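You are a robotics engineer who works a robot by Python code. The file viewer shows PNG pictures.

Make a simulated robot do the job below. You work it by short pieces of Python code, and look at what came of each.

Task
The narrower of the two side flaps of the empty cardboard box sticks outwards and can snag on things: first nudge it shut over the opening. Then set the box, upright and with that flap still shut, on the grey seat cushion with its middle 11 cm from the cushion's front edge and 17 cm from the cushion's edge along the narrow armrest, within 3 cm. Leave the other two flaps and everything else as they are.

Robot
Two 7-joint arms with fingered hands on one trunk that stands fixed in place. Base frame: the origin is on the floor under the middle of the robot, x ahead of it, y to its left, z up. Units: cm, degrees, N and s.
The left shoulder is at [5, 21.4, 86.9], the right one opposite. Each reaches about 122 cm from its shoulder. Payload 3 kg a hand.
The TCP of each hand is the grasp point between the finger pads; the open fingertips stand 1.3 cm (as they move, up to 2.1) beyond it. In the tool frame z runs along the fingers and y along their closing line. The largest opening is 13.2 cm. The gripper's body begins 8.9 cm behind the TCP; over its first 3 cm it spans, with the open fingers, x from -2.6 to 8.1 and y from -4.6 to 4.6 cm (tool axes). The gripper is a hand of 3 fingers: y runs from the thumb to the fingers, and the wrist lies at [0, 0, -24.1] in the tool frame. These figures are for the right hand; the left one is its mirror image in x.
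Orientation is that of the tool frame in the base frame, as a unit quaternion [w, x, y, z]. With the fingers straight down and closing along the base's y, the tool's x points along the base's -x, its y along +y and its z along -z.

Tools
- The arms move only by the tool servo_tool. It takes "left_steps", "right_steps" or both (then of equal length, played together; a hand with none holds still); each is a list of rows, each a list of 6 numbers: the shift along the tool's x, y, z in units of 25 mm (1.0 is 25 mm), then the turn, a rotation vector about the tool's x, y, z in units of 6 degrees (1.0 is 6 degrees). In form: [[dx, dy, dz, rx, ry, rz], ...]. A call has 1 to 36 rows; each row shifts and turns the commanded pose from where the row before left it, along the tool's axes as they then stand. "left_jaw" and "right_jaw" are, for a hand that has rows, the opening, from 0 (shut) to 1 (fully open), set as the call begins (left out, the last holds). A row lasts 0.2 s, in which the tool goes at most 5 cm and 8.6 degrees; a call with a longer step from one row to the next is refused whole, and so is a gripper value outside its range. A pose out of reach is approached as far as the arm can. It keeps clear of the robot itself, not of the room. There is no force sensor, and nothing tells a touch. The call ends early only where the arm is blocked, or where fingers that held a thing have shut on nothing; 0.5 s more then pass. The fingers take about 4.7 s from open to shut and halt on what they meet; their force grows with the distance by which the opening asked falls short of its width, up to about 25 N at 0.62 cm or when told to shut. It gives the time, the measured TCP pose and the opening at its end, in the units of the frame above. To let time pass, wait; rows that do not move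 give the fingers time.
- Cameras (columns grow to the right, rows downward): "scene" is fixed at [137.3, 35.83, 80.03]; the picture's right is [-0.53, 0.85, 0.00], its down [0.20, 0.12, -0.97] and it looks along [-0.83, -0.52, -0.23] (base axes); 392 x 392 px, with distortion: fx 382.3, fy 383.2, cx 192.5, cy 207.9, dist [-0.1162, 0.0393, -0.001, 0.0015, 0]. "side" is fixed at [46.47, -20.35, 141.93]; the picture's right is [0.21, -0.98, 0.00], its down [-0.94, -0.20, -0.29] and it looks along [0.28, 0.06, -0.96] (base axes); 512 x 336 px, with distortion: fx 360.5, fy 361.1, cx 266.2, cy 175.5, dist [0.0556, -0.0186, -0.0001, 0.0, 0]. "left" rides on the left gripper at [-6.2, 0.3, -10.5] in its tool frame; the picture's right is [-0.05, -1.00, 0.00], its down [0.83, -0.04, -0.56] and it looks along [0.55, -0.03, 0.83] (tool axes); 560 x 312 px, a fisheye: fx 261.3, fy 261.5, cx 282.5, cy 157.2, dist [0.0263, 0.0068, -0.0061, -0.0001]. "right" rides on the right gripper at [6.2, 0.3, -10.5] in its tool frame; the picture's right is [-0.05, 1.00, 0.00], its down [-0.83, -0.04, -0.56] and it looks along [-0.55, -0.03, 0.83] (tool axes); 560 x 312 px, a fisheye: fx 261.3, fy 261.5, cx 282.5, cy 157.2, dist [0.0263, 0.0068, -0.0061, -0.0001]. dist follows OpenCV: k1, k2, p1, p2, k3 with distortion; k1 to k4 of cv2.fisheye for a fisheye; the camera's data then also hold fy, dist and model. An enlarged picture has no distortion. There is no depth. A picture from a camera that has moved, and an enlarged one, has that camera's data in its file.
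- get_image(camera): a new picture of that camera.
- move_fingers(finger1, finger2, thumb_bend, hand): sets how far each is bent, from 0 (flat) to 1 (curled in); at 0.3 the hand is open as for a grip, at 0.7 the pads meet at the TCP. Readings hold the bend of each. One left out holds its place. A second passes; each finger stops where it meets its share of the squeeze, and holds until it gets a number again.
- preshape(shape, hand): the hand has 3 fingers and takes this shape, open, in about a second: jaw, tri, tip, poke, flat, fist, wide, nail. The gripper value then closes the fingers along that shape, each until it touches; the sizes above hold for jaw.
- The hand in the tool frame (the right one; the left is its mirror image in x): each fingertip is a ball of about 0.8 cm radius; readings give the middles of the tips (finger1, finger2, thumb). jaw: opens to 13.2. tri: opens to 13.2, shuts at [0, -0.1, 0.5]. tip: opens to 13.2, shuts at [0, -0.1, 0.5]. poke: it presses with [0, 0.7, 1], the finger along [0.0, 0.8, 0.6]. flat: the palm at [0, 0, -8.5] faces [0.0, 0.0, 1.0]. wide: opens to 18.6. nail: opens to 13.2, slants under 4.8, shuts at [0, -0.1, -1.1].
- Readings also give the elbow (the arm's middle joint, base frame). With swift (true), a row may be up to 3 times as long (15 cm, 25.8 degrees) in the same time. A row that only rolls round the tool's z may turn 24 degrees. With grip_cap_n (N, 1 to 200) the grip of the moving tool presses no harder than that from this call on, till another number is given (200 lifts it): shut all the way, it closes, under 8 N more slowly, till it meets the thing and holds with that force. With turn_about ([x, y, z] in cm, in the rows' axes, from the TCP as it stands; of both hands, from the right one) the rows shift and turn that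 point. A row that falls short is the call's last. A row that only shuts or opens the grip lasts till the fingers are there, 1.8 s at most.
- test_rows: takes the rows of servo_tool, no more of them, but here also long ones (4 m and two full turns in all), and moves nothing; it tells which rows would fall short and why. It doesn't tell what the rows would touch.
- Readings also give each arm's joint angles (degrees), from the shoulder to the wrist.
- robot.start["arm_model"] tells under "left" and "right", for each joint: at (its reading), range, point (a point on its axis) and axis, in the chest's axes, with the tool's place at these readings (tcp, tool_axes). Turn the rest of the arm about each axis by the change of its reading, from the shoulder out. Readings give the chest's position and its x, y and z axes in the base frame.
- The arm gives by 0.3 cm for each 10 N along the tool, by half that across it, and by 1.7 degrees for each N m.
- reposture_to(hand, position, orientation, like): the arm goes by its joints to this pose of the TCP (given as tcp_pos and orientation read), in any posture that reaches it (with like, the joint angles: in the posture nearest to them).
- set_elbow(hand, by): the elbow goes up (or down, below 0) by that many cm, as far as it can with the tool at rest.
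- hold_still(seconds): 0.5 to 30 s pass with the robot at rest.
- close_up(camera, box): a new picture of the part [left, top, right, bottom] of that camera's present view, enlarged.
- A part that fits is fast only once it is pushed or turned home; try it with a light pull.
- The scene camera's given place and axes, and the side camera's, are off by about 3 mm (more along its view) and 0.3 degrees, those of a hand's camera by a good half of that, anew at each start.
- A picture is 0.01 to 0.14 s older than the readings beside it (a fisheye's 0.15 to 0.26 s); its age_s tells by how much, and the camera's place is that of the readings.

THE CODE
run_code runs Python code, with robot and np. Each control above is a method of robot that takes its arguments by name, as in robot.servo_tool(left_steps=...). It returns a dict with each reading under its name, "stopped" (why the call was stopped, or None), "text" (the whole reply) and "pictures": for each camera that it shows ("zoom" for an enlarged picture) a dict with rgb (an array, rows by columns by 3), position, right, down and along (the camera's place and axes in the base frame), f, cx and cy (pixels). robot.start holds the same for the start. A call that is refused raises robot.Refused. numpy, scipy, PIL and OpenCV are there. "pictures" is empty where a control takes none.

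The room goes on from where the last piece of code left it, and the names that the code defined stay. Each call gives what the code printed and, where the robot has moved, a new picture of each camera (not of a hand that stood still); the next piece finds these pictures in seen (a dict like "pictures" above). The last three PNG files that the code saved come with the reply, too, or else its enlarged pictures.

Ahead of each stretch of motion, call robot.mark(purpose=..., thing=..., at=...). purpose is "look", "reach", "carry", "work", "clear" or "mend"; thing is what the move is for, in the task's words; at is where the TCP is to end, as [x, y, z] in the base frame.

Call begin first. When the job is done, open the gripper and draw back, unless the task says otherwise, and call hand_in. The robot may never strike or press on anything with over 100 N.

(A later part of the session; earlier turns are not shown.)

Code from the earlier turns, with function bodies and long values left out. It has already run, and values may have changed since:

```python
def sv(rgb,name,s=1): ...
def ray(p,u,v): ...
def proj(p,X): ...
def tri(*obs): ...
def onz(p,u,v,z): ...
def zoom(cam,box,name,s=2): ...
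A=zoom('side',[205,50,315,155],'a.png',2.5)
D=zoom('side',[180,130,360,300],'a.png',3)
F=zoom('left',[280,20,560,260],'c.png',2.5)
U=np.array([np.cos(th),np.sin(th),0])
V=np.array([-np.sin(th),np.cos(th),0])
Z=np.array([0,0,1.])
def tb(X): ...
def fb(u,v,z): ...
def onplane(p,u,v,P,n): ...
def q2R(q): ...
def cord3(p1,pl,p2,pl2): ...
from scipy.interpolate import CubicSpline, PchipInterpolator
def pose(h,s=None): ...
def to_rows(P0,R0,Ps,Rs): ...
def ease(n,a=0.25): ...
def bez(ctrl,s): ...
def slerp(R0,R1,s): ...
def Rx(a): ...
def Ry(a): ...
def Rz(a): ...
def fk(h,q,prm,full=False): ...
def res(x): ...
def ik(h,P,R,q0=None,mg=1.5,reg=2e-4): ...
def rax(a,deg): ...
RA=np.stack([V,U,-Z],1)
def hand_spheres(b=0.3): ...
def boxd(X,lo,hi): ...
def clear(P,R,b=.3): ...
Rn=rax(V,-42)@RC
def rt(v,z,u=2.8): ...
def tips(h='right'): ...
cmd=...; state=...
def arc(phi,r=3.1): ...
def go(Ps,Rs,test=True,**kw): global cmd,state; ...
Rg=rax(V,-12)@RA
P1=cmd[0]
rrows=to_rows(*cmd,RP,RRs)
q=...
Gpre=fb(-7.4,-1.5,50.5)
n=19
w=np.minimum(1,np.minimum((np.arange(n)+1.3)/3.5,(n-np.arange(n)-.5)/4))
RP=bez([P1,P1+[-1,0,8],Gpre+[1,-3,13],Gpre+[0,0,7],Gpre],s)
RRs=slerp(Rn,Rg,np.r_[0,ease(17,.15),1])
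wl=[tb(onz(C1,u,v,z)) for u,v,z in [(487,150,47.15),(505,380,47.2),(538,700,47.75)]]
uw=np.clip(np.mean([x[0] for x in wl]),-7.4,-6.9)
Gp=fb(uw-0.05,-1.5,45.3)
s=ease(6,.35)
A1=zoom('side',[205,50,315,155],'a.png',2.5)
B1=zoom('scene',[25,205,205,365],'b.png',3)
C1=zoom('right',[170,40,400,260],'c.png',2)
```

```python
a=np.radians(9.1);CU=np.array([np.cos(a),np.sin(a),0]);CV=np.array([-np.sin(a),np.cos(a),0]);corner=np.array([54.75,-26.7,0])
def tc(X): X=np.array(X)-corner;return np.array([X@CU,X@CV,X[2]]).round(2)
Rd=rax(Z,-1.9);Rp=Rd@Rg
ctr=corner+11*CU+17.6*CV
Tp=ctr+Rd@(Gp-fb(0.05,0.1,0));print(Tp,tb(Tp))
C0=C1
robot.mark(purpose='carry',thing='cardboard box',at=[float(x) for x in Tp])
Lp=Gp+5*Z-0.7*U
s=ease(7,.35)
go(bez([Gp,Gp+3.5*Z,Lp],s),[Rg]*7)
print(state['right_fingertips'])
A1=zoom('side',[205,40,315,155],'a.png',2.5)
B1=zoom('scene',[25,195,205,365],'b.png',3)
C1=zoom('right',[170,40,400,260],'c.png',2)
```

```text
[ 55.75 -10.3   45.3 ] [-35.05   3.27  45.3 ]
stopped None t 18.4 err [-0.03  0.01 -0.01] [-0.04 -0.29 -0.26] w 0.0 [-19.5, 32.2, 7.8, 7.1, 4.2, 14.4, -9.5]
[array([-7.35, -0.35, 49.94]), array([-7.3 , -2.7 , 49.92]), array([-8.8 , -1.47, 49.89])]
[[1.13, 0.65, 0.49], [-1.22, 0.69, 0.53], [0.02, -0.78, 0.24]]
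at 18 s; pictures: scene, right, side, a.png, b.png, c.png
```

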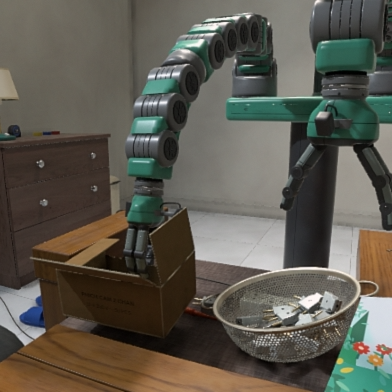

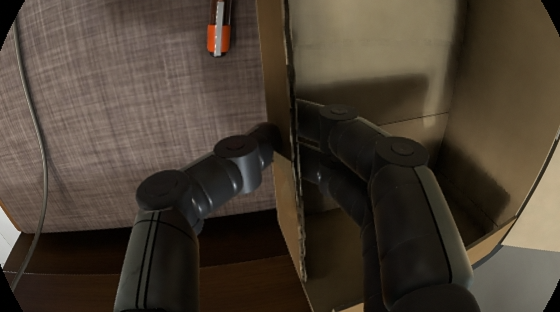

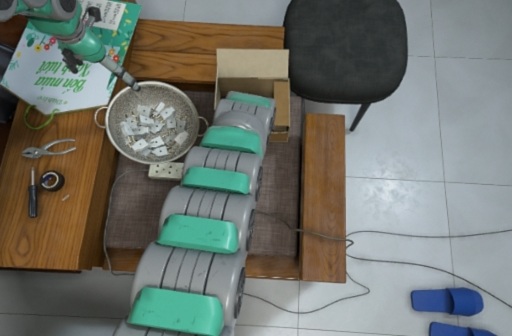

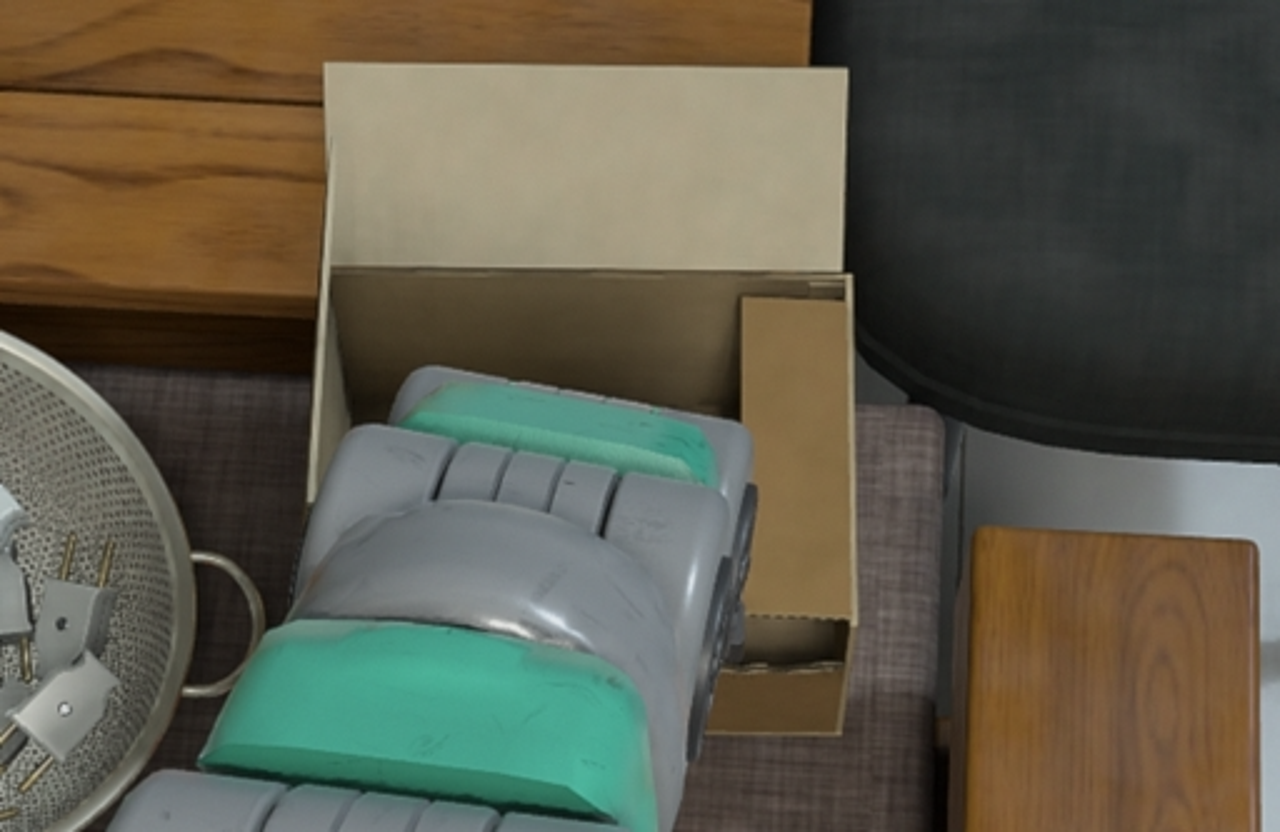

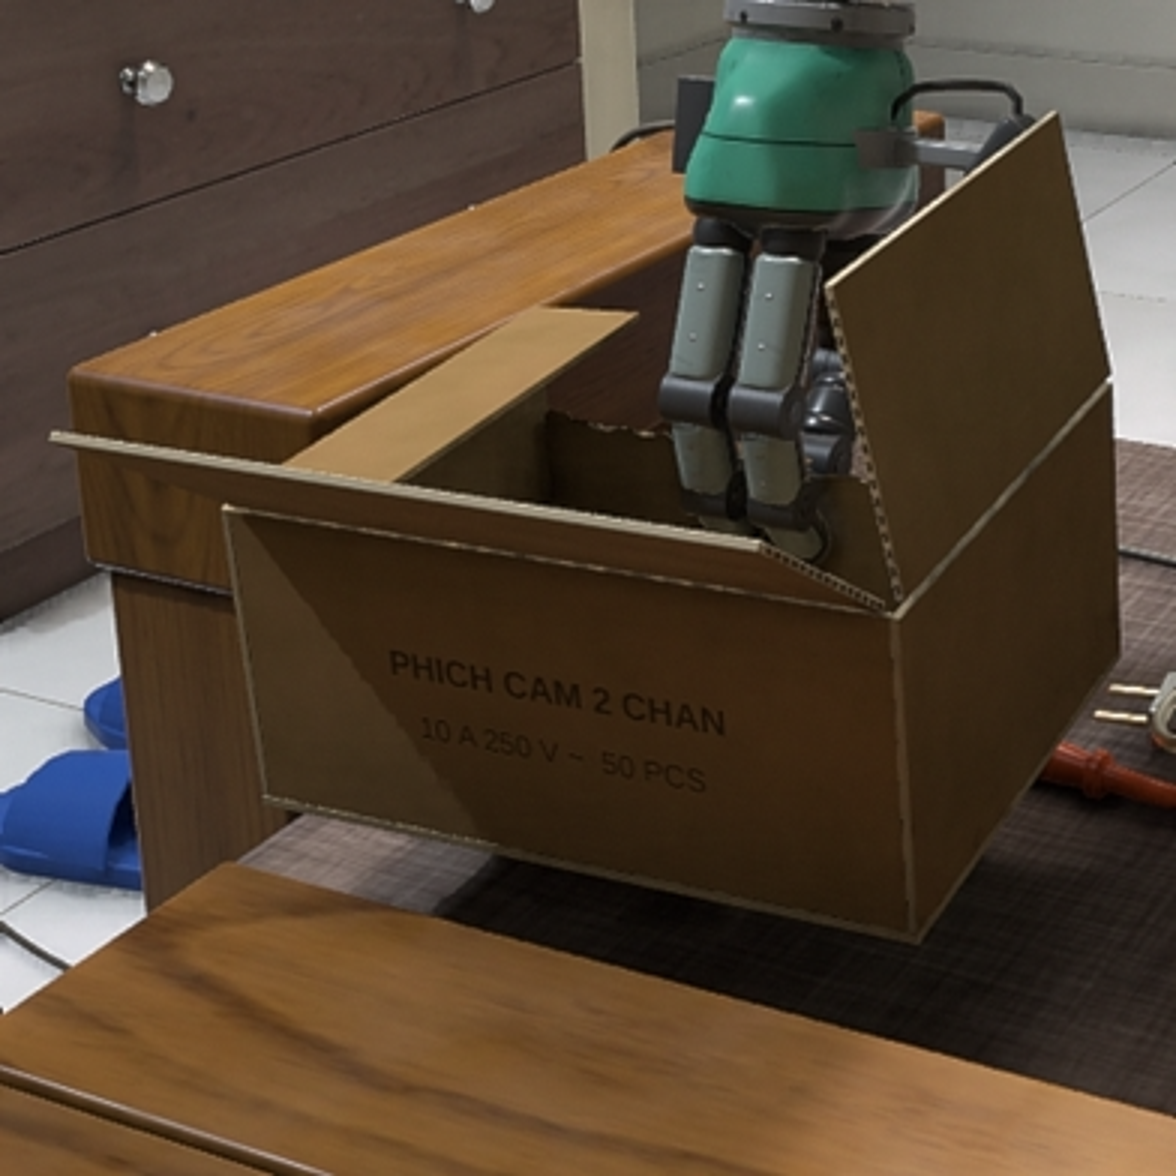

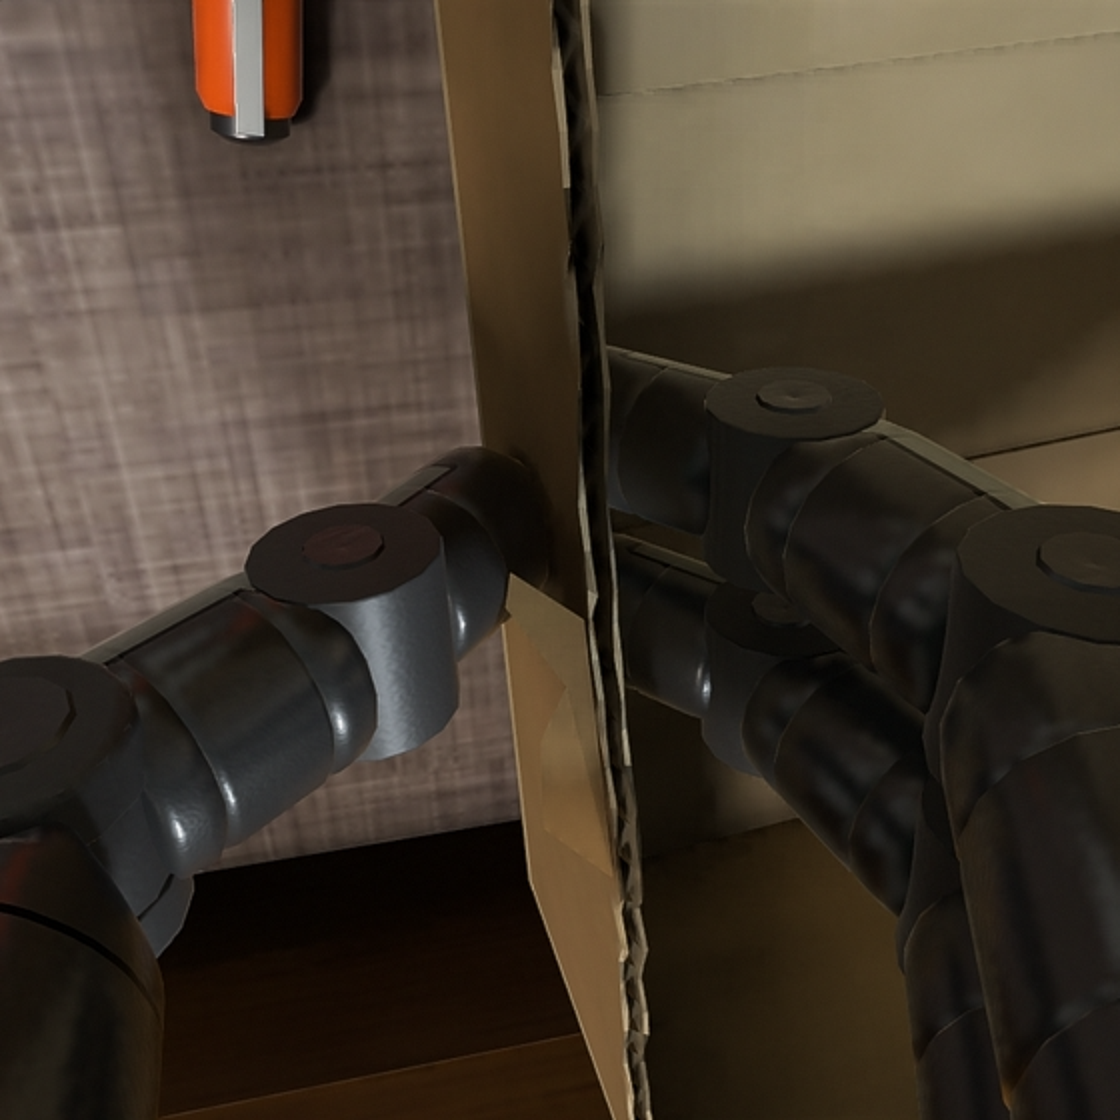

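```python
for k,o in {'long R':[(A1,848,69),(B1,52,436)],'long L':[(A1,325,63),(B1,758,544)],'top far R':[(A1,852,275),(B1,224,507)],'narrow hinge near':[(A1,852,618),(B1,538,308)],'wide tip far':[(A1,334,143),(B1,829,287)]}.items(): print(k,tb(tri(*o)[0]))
print('handle',tb(tri((A,226,606),(F,720,812))[0]),'cord',tb([62.4,-21.48,47.84]),tb([63.58,-19.49,45.47]),tb([64.24,-17.09,43.57]))
Rp=Rd@rax(V,-2.0)@Rg
Hp=Tp+2.2*Z
d=tb(Hp)-tb(Gp);print(d)
kn=np.array([[-0.7,0,5],[-7,0,5.3],[-14,0.8,5.3],[-20,3.0,5.1],[-25,4.5,4.5],[d[0]+.6,d[1]-.03,3.3],d])
L=np.r_[0,np.cumsum(np.linalg.norm(np.diff(kn,axis=0),axis=1))];sp=PchipInterpolator(L/L[-1],kn)
n=17;s=ease(n,.3);CP=[Gp+x[0]*U+x[1]*V+x[2]*Z for x in sp(s)];CR=slerp(Rg,Rp,s)
q=None
for p,r in zip(CP,CR):
    q,e=ik('right',p,r,q);print(tb(p)-tb(Gp),q,e)
print(robot.test_rows(right_steps=to_rows(*cmd,CP+[Tp],list(CR)+[Rp]))['text'])
```

```text
long R [13.02 -9.1  59.7 ]
long L [12.82  9.82 59.81]
top far R [ 7.13 -9.54 55.54]
narrow hinge near [-7.27 -9.55 56.69]
wide tip far [ 6.96  8.6  63.57]
handle [-4.38 12.67 48.4 ] cord [-30.59  -8.96  47.84] [-29.07  -7.22  45.47] [-27.97  -4.98  43.57]
[-27.69   4.77   2.2 ]
[-0.94  0.    5.02] [-19.6  32.1   8.    7.4   4.6  14.2  -9.8] 0.0
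[-1.65  0.    5.07] [-20.4  31.6   8.6   8.3   4.5  13.5 -10.4] 0.0
[-2.83  0.    5.14] [-21.5  30.9   9.6   9.6   4.2  12.4 -11.2] 0.0
[-4.48  0.    5.24] [-23.   29.9  10.9  11.3   3.5  11.  -12. ] 0.0
[-6.6  0.   5.3] [-24.5  28.9  12.5  13.2   2.    9.3 -12.7] 0.0
[-9.01  0.09  5.3 ] [-26.   27.8  14.4  15.2  -0.8   7.5 -12.4] 0.0
[-11.42   0.37   5.3 ] [-27.5  26.9  16.3  17.   -5.6   5.9 -10.1] 0.0
[-13.79   0.76   5.3 ] [-29.4  26.   18.7  18.6 -14.4   4.4  -4.3] 0.0
[-16.08   1.41   5.27] [-35.6  25.3  24.5  19.3 -28.8   3.8   4.5] 0.0
[-18.32   2.35   5.18] [-45.4  24.6  32.7  19.  -41.4   4.    9.9] 0.0
[-20.59   3.2    5.07] [-45.5  23.7  34.5  20.5 -72.3   3.6  37.4] 0.0
[-22.91   3.99   4.85] [ -42.8   23.    34.5   22.6 -108.4    4.1   71.6] 0.0
[-24.91   4.48   4.52] [ -40.5   22.6   34.5   24.2 -128.4    5.2   90.2] 0.0
[-26.44   4.68   3.85] [ -39.1   22.8   34.5   25.2 -139.5    6.   100.4] 0.0
[-27.27   4.75   3.08] [ -38.7   23.1   34.5   25.5 -145.5    6.2  106.2] 0.0
[-27.6    4.77   2.44] [ -39.    23.4   34.5   25.5 -148.6    6.2  109.7] 0.0
[-27.69   4.77   2.2 ] [ -39.2   23.6   34.5   25.5 -149.7    6.1  110.9] 0.0
every row is in reach
right fingertips at the last pose, as now bent (base frame): [[56.4, -9.0, 45.0], [56.7, -11.4, 45.0], [55.2, -10.4, 44.8]]
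at 18 s; pictures: scene, side
```

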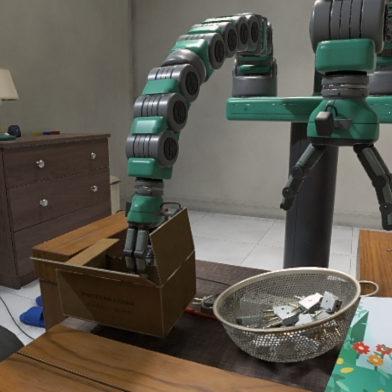

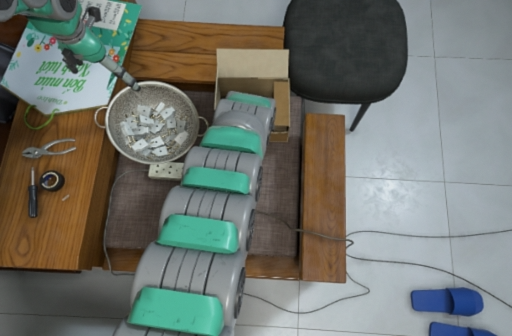

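```python
Rd=rax(Z,-2.3);Rp=Rd@rax(V,-3.0)@Rg;CR=slerp(Rg,Rp,s)
go(CP,CR)
print(state['right_fingertips'],state['right_elbow'])
A1=zoom('side',[180,130,360,300],'a.png',2.5)
B1=zoom('scene',[100,180,300,340],'b.png',3)
C1=zoom('right',[170,40,400,260],'c.png',2)
```

```text
stopped None t 22.3 err [-0.06  0.06  0.1 ] [ 0.36 -0.26 -0.06] w 0.01 [-3.0, 24.4, -15.5, 28.0, -5.8, -6.9, 31.2]
[array([-34.3 ,   4.44,  47.29]), array([-34.37,   2.15,  47.4 ]), array([-35.79,   3.39,  47.17])]
[[1.13, 0.65, 0.49], [-1.16, 0.7, 0.4], [0.02, -0.78, 0.24]] [48.41, -7.12, 99.41]
at 22 s; pictures: scene, right, side, a.png, b.png, c.png
```

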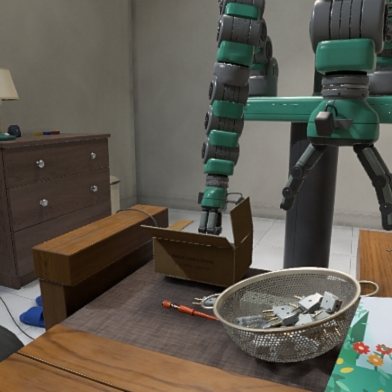

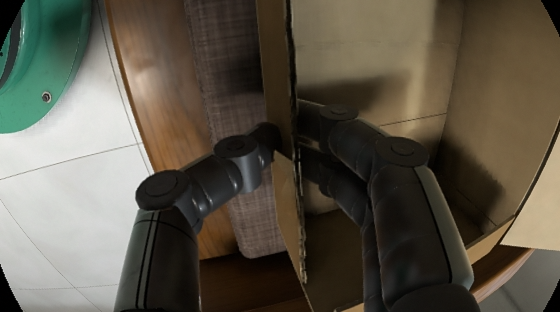

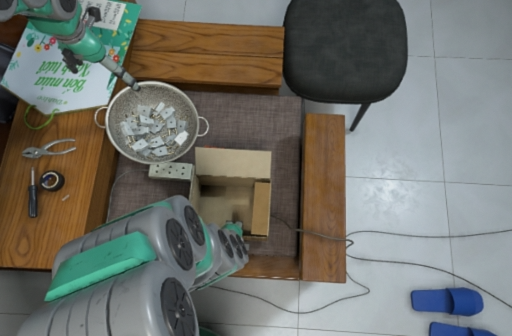

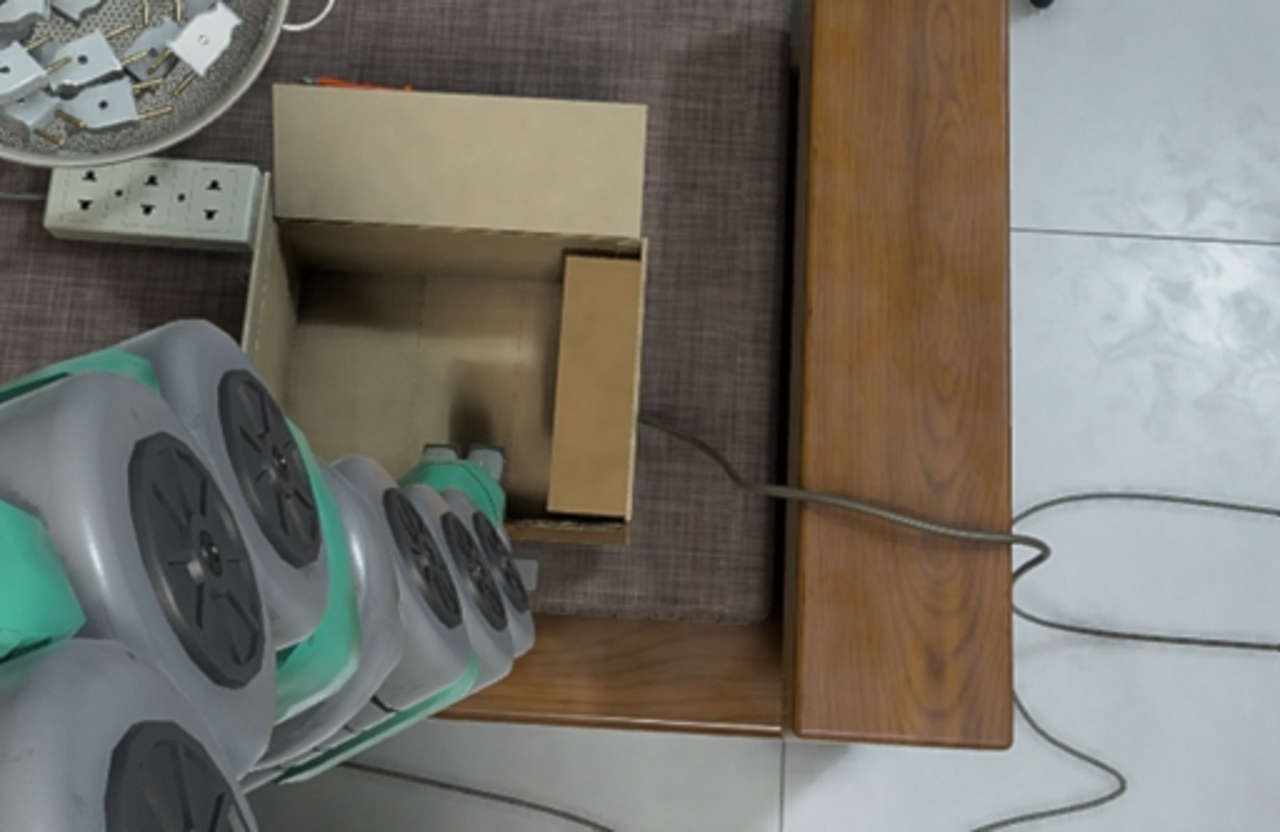

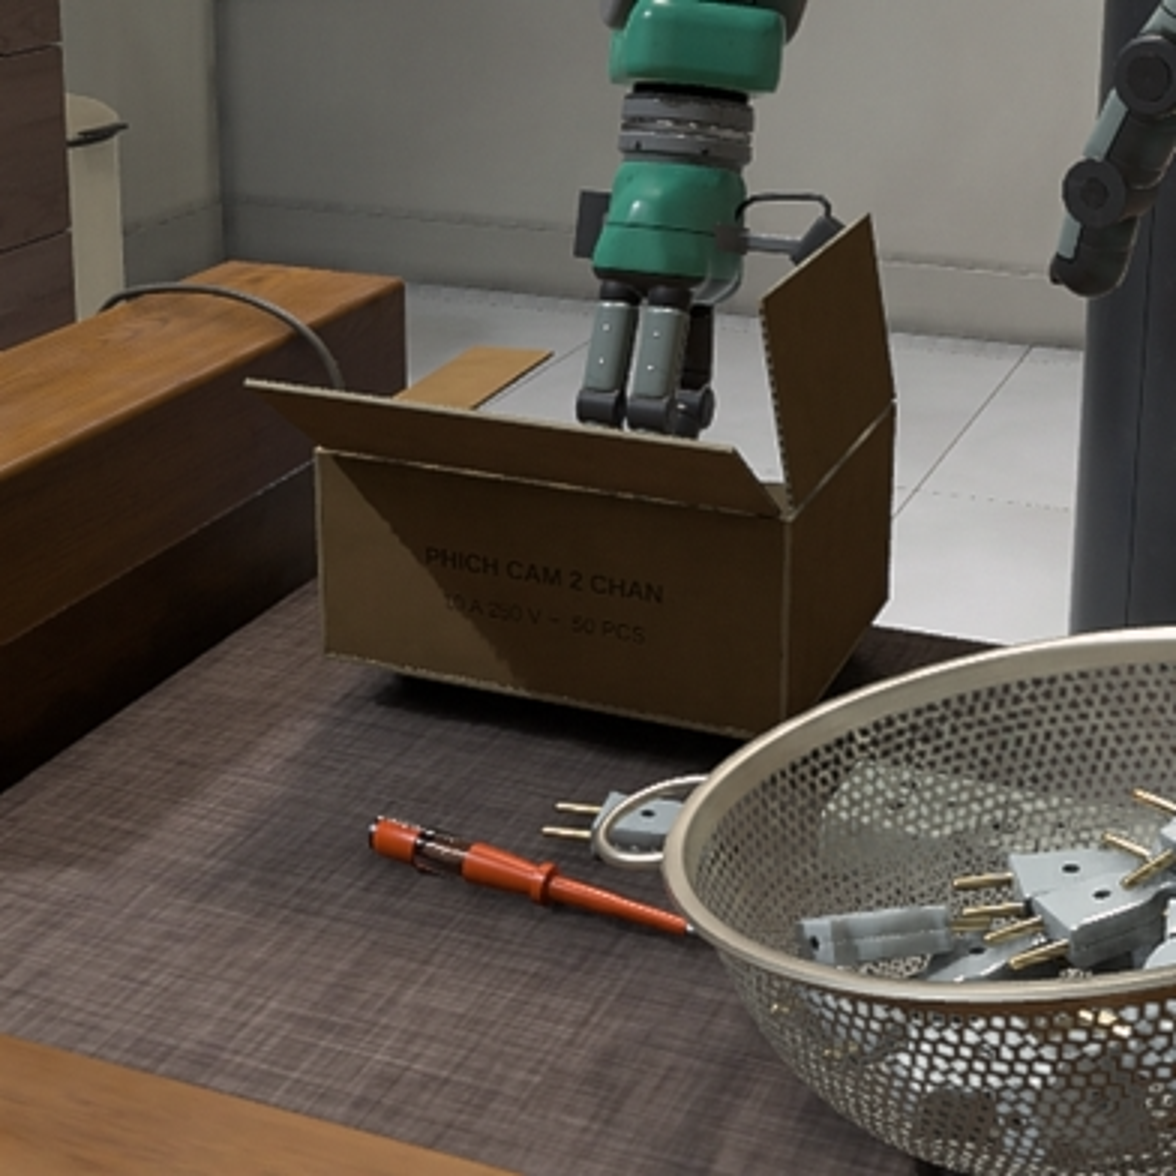

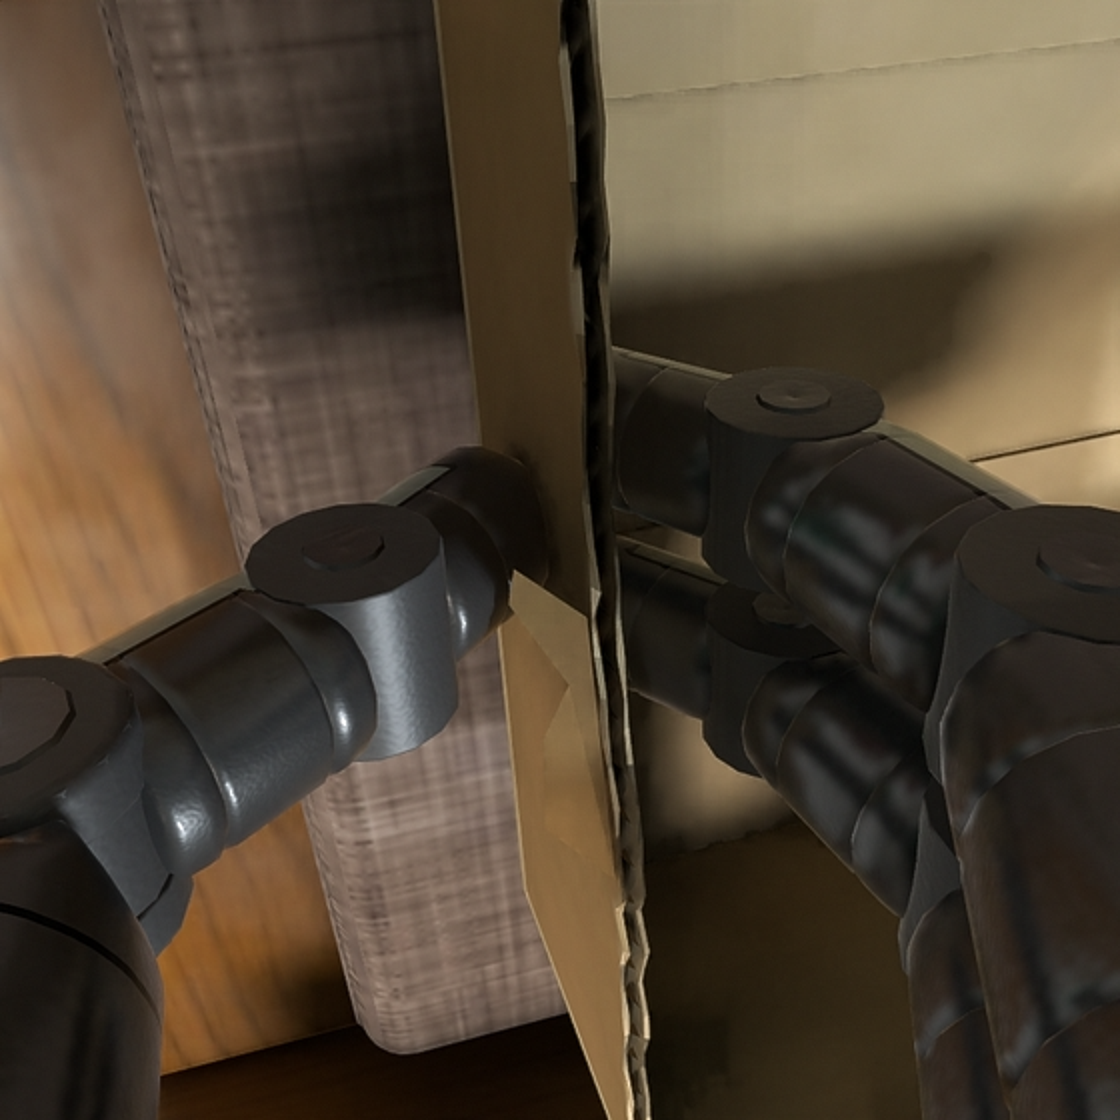

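```python
m={k:tc(tri(*o)[0]) for k,o in {'long R':[(A1,647,104),(B1,246,383)],'long L':[(A1,273,85),(B1,734,450)],'top far R':[(A1,648,240),(B1,316,449)],'near R':[(A1,632,518),(B1,470,347)],'top far L':[(A1,273,217),(B1,788,519)]}.items()};print(m)
mid=(m['near R']+m['top far L'])/2;print('mid',mid)
if abs(mid[0]-11)<1 and abs(mid[1]-17.4)<1:
    s=ease(6,.3)
    go([Hp+(Tp-0.05*Z-Hp)*x for x in s],[Rp]*6)
    A1=zoom('side',[180,130,360,300],'a.png',2.5)
    B1=zoom('scene',[100,180,300,340],'b.png',3)
    C1=zoom('right',[170,40,400,260],'c.png',2)
```

```text
{'long R': array([24.15,  8.16, 57.78]), 'long L': array([24.3 , 27.1 , 57.57]), 'top far R': array([18.28,  7.76, 53.46]), 'near R': array([ 3.86,  7.83, 54.06]), 'top far L': array([18.56, 27.32, 53.29])}
mid [11.21 17.57 53.67]
stopped None t 23.9 err [-0.06  0.07  0.  ] [-0.07 -0.05  0.05] w 0.07 [0.0, 25.6, -17.9, 27.1, -1.9, -7.0, 29.5]
[array([-34.3 ,   4.44,  44.95]), array([-34.37,   2.15,  45.05]), array([-35.79,   3.39,  44.82])]
at 24 s; pictures: scene, right, side, a.png, b.png, c.png
```

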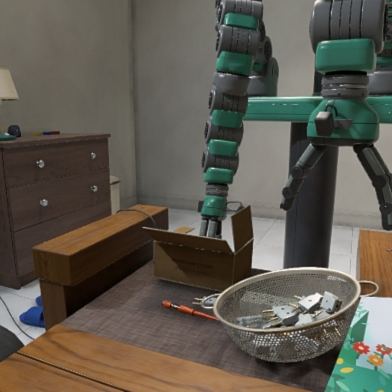

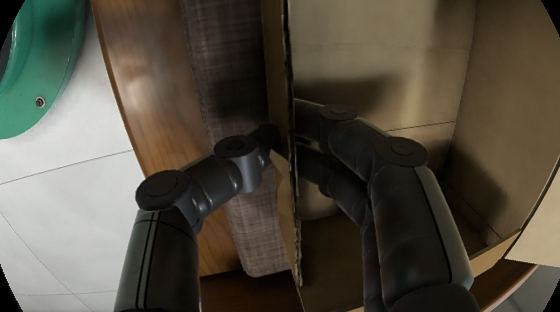

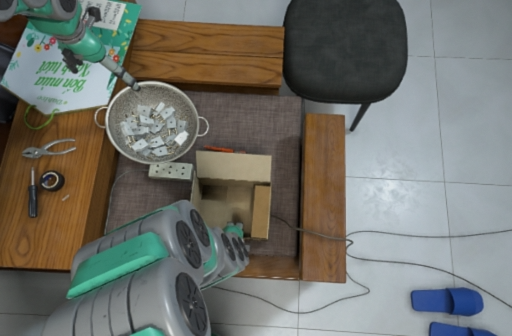

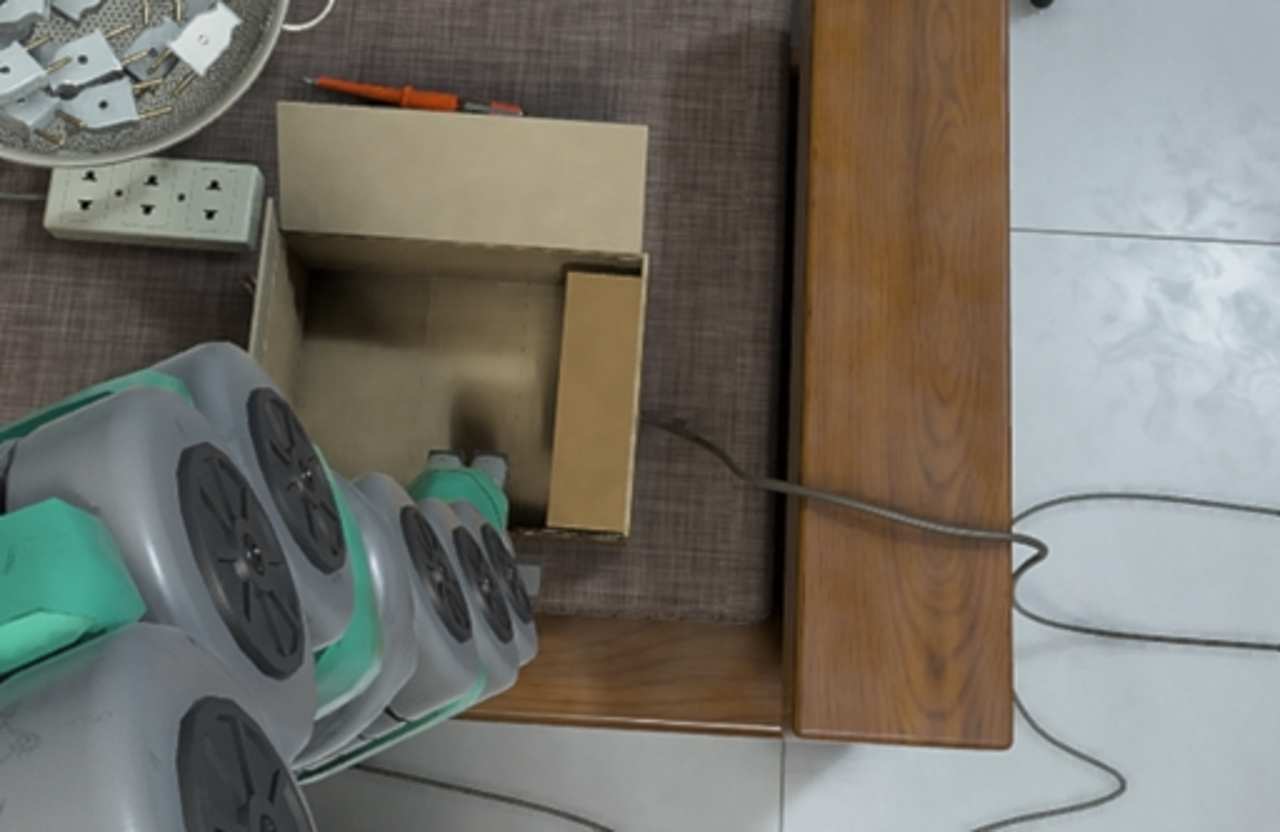

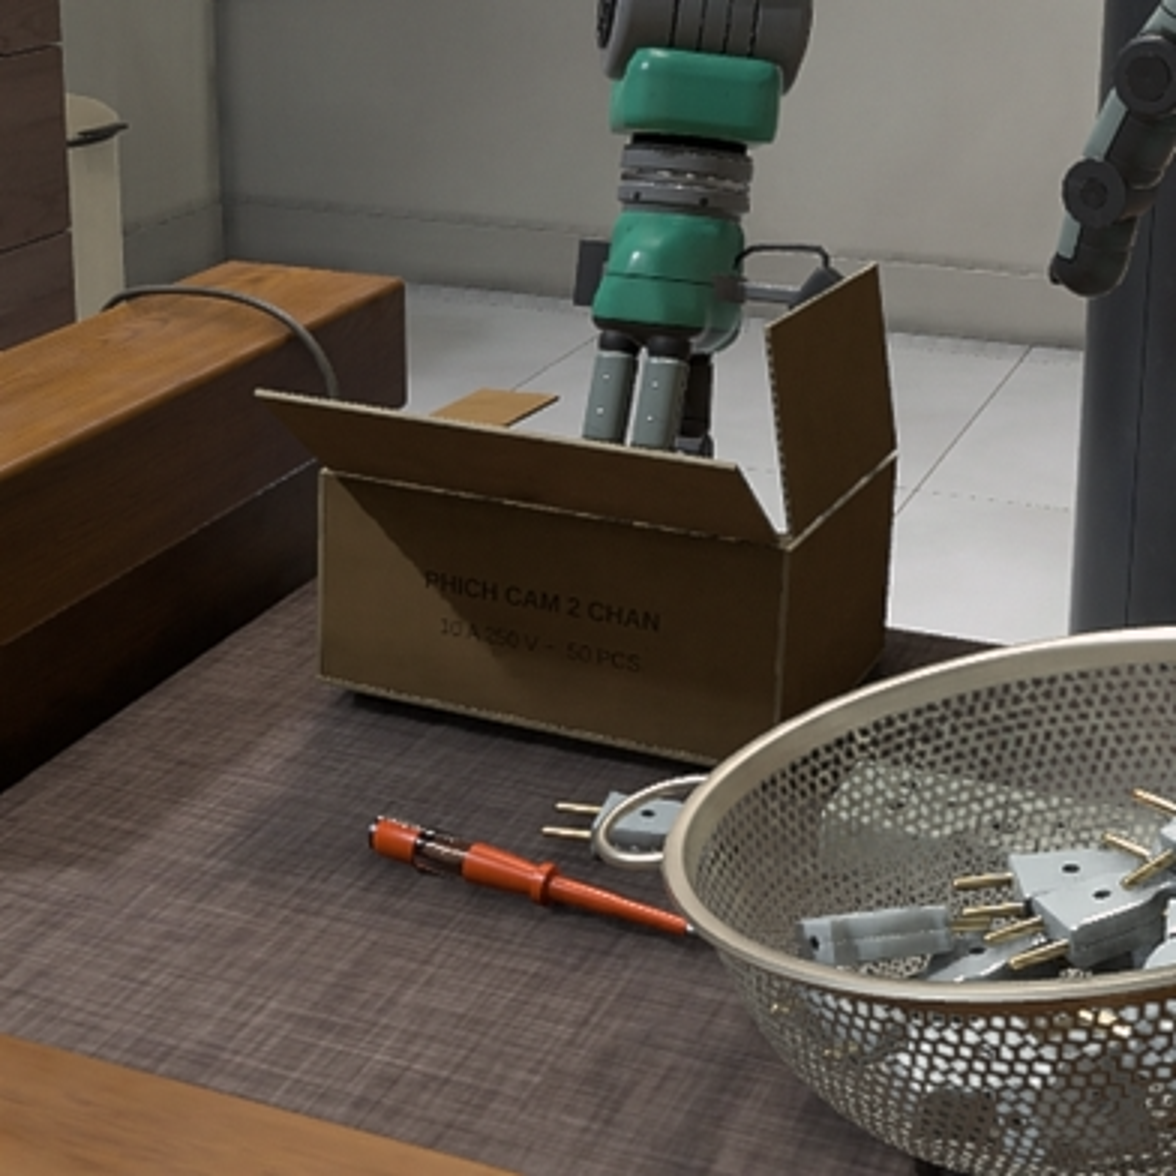

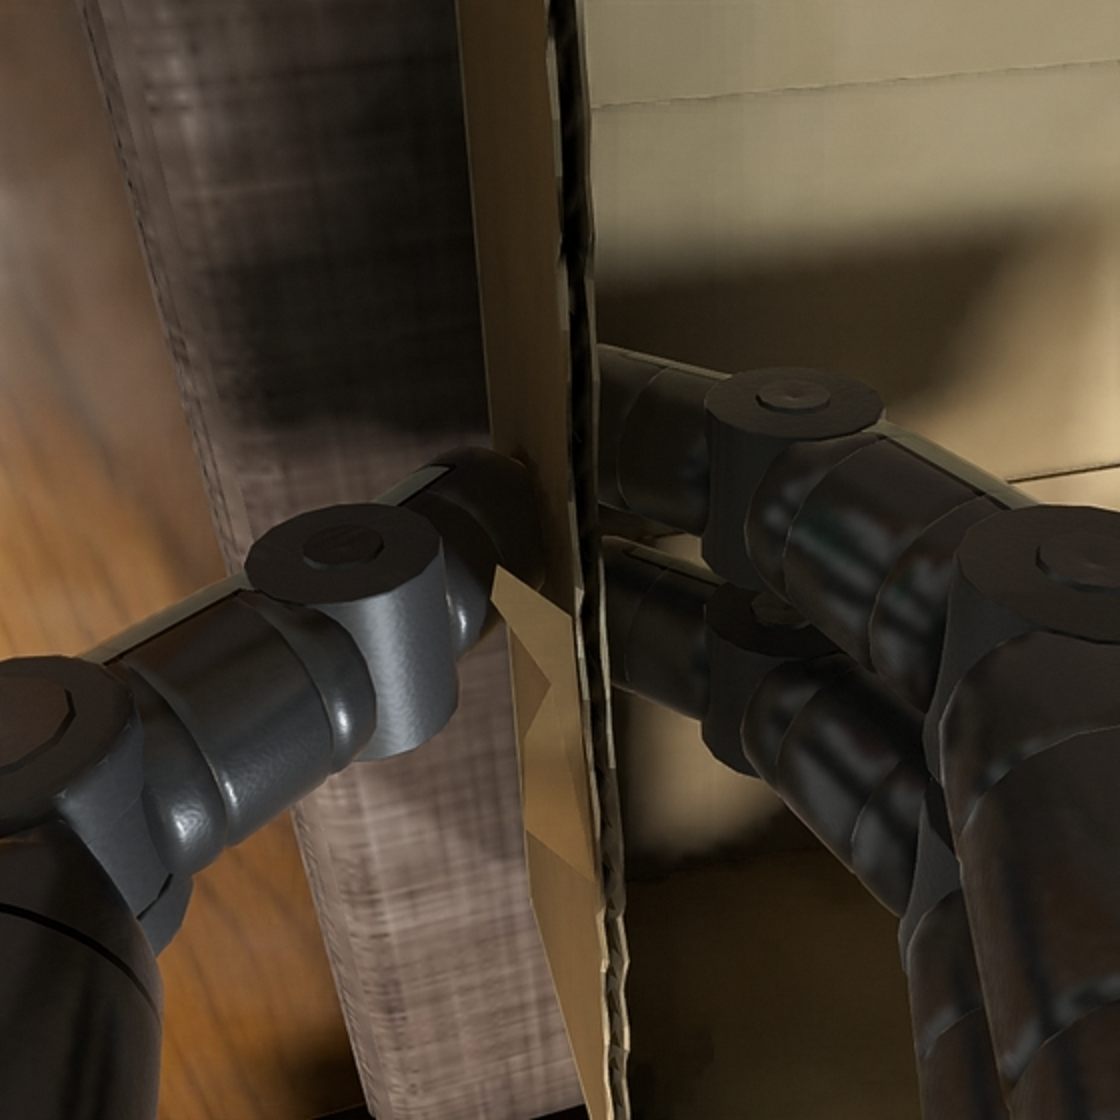

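```python
m={k:tc(tri(*o)[0]) for k,o in {'long R':[(A1,648,126),(B1,256,392)],'long L':[(A1,277,102),(B1,735,467)],'top far R':[(A1,648,255),(B1,321,469)],'near R':[(A1,630,534),(B1,477,391)],'top far L':[(A1,280,231),(B1,786,547)]}.items()};print(m)
print('cord',[tc(onz(D,u,v,42.35)) for u,v in [(300,330),(340,395),(420,437),(560,457),(690,480),(750,497)]])
print('front edge by hand cam',[tc(onz(C1,u,v,41.5)) for u,v in [(80,10),(220,560),(297,830),(360,1110)]])
print('box bottom front edge',[tc(onz(C1,u,v,42.1)) for u,v in [(457,5),(490,430),(531,900)]])
print('same at pick',[tb(onz(C0,u,v,42.1)) for u,v in [(457,5),(494,430),(533,885)]])
F1=zoom('left',[420,120,540,220],'c.png',2)
```

```text
{'long R': array([23.21,  8.04, 57.16]), 'long L': array([23.68, 26.96, 56.77]), 'top far R': array([17.76,  7.7 , 52.46]), 'near R': array([ 3.33,  7.9 , 51.85]), 'top far L': array([18.17, 27.15, 52.06])}
cord [array([18.21, 30.57, 42.35]), array([15.11, 28.3 , 42.35]), array([13.27, 24.27, 42.35]), array([12.66, 17.53, 42.35]), array([11.9 , 11.29, 42.35]), array([11.23,  8.41, 42.35])]
front edge by hand cam [array([-0.34, 21.16, 41.5 ]), array([-0.41, 14.39, 41.5 ]), array([-0.34,  9.11, 41.5 ]), array([-0.56,  1.12, 41.5 ])]
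box bottom front edge [array([ 3.54, 20.91, 42.1 ]), array([ 3.44, 15.91, 42.1 ]), array([ 3.32,  6.71, 42.1 ])]
same at pick [array([-7.48,  3.33, 42.1 ]), array([-7.45, -1.64, 42.1 ]), array([ -7.42, -10.37,  42.1 ])]
at 24 s; pictures: c.png
```

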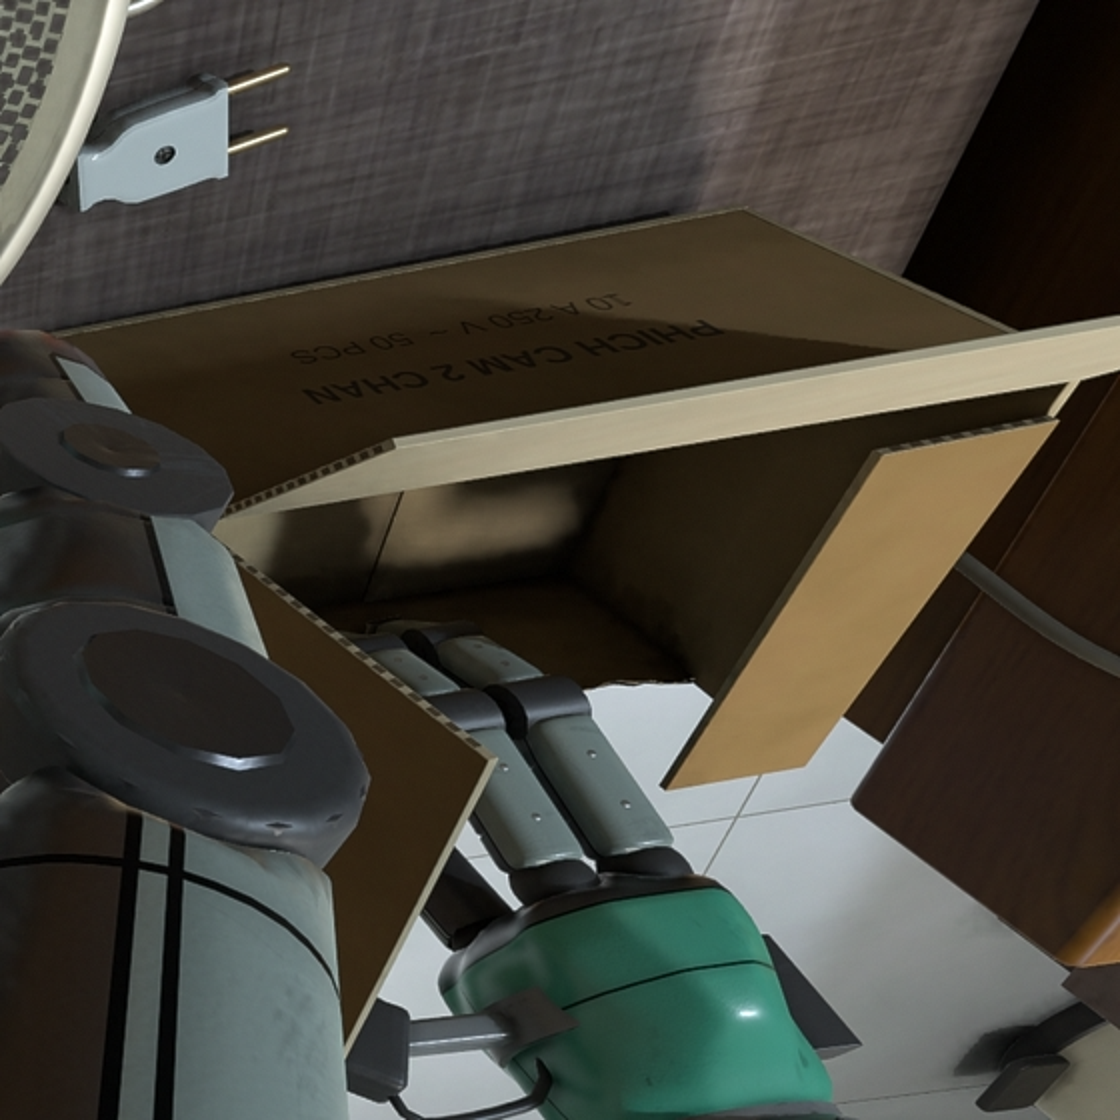

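```python
P0=cmd[0];T2=P0-1.3*CU+0.2*CV
robot.mark(purpose='carry',thing='cardboard box',at=[float(x) for x in T2])
s=ease(9,.3)
go(bez([P0,P0+2.0*Z,T2+2.0*Z,T2],s),[Rp]*9)
A1=zoom('side',[180,130,360,300],'a.png',2.5)
B1=zoom('scene',[100,180,300,340],'b.png',3)
```

```text
stopped None t 26.0 err [-0.01 -0.01  0.08] [-0.23 -0.04 -0.11] w 0.04 [-1.4, 25.5, -17.7, 27.9, -1.5, -7.9, 30.0]
[array([-35.56,   4.6 ,  45.03]), array([-35.63,   2.31,  45.13]), array([-37.05,   3.55,  44.89])]
at 26 s; pictures: scene, right, side, a.png, b.png
```

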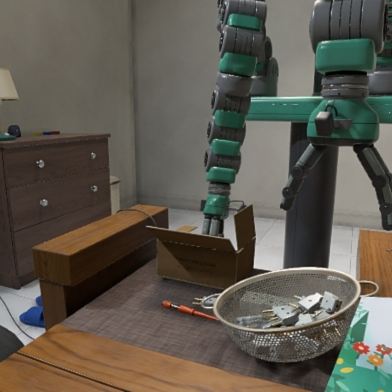

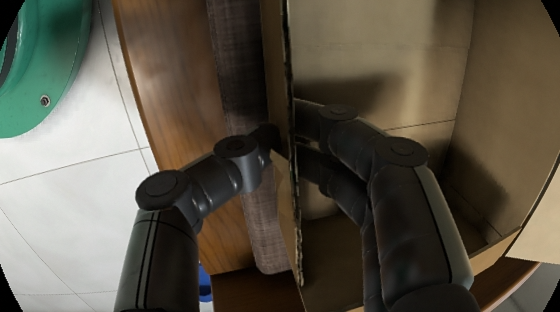

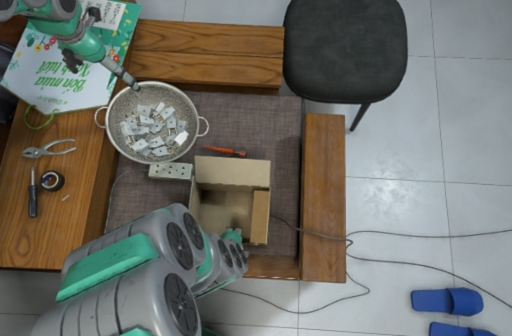

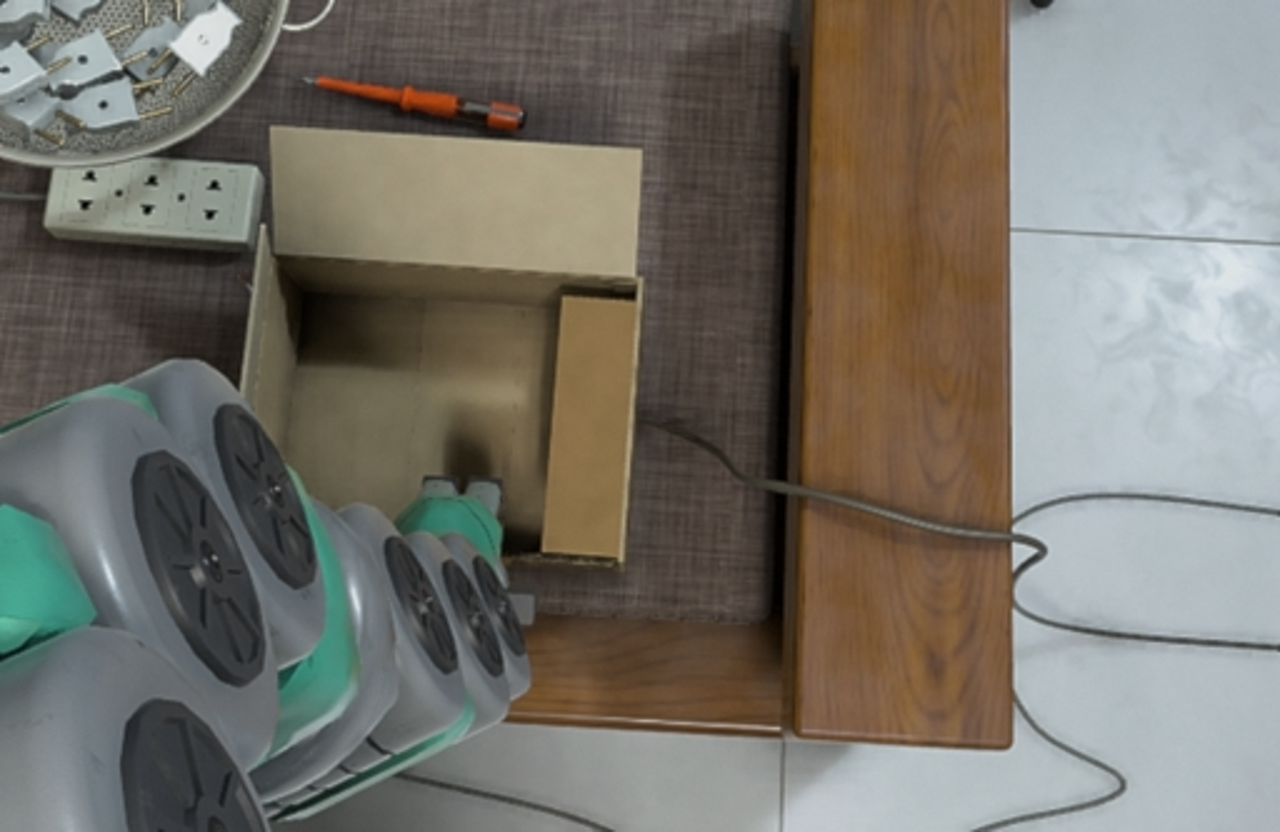

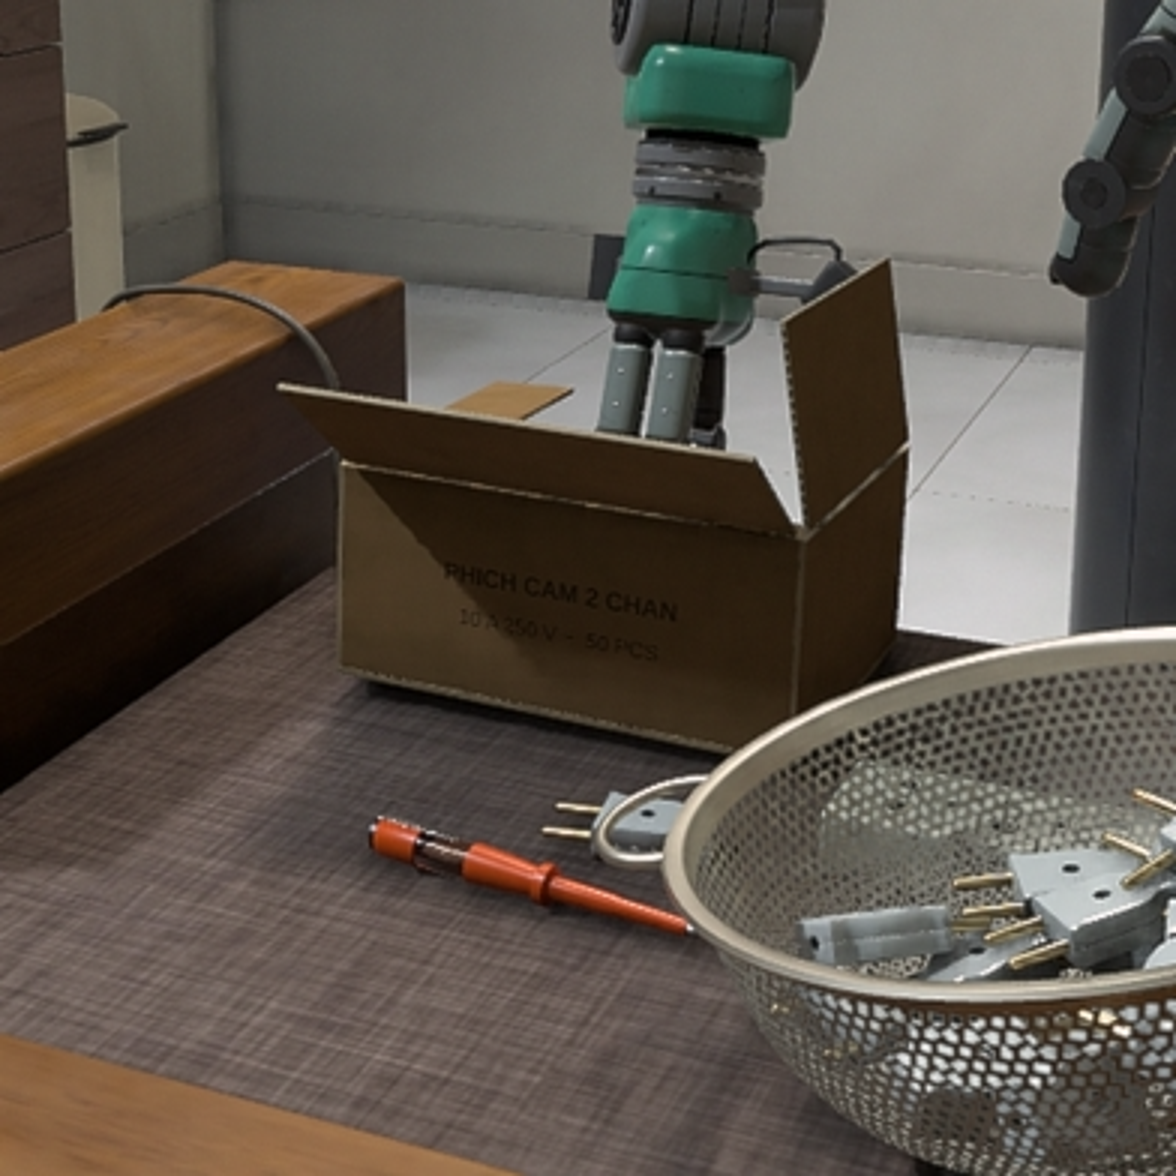

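```python
Ep=T2+20*Z-4*CU-3*CV
robot.mark(purpose='clear',thing='cardboard box',at=[float(x) for x in Ep])
go([T2],[Rp],test=False,right_jaw=0.2)
A1=zoom('side',[180,130,360,300],'a.png',2.5)
B1=zoom('scene',[100,180,300,340],'b.png',3)
C1=zoom('right',[170,40,400,260],'c.png',2)
```

```text
stopped None t 27.4 err [-0.02 -0.01  0.07] [-0.33  0.02 -0.03] w 2.64 [-1.4, 25.5, -17.7, 27.9, -1.6, -7.9, 30.0]
[array([-34.22,   4.62,  45.39]), array([-34.32,   2.2 ,  45.34]), array([-38.37,   3.63,  44.35])]
at 27 s; pictures: scene, right, side, a.png, b.png, c.png
```

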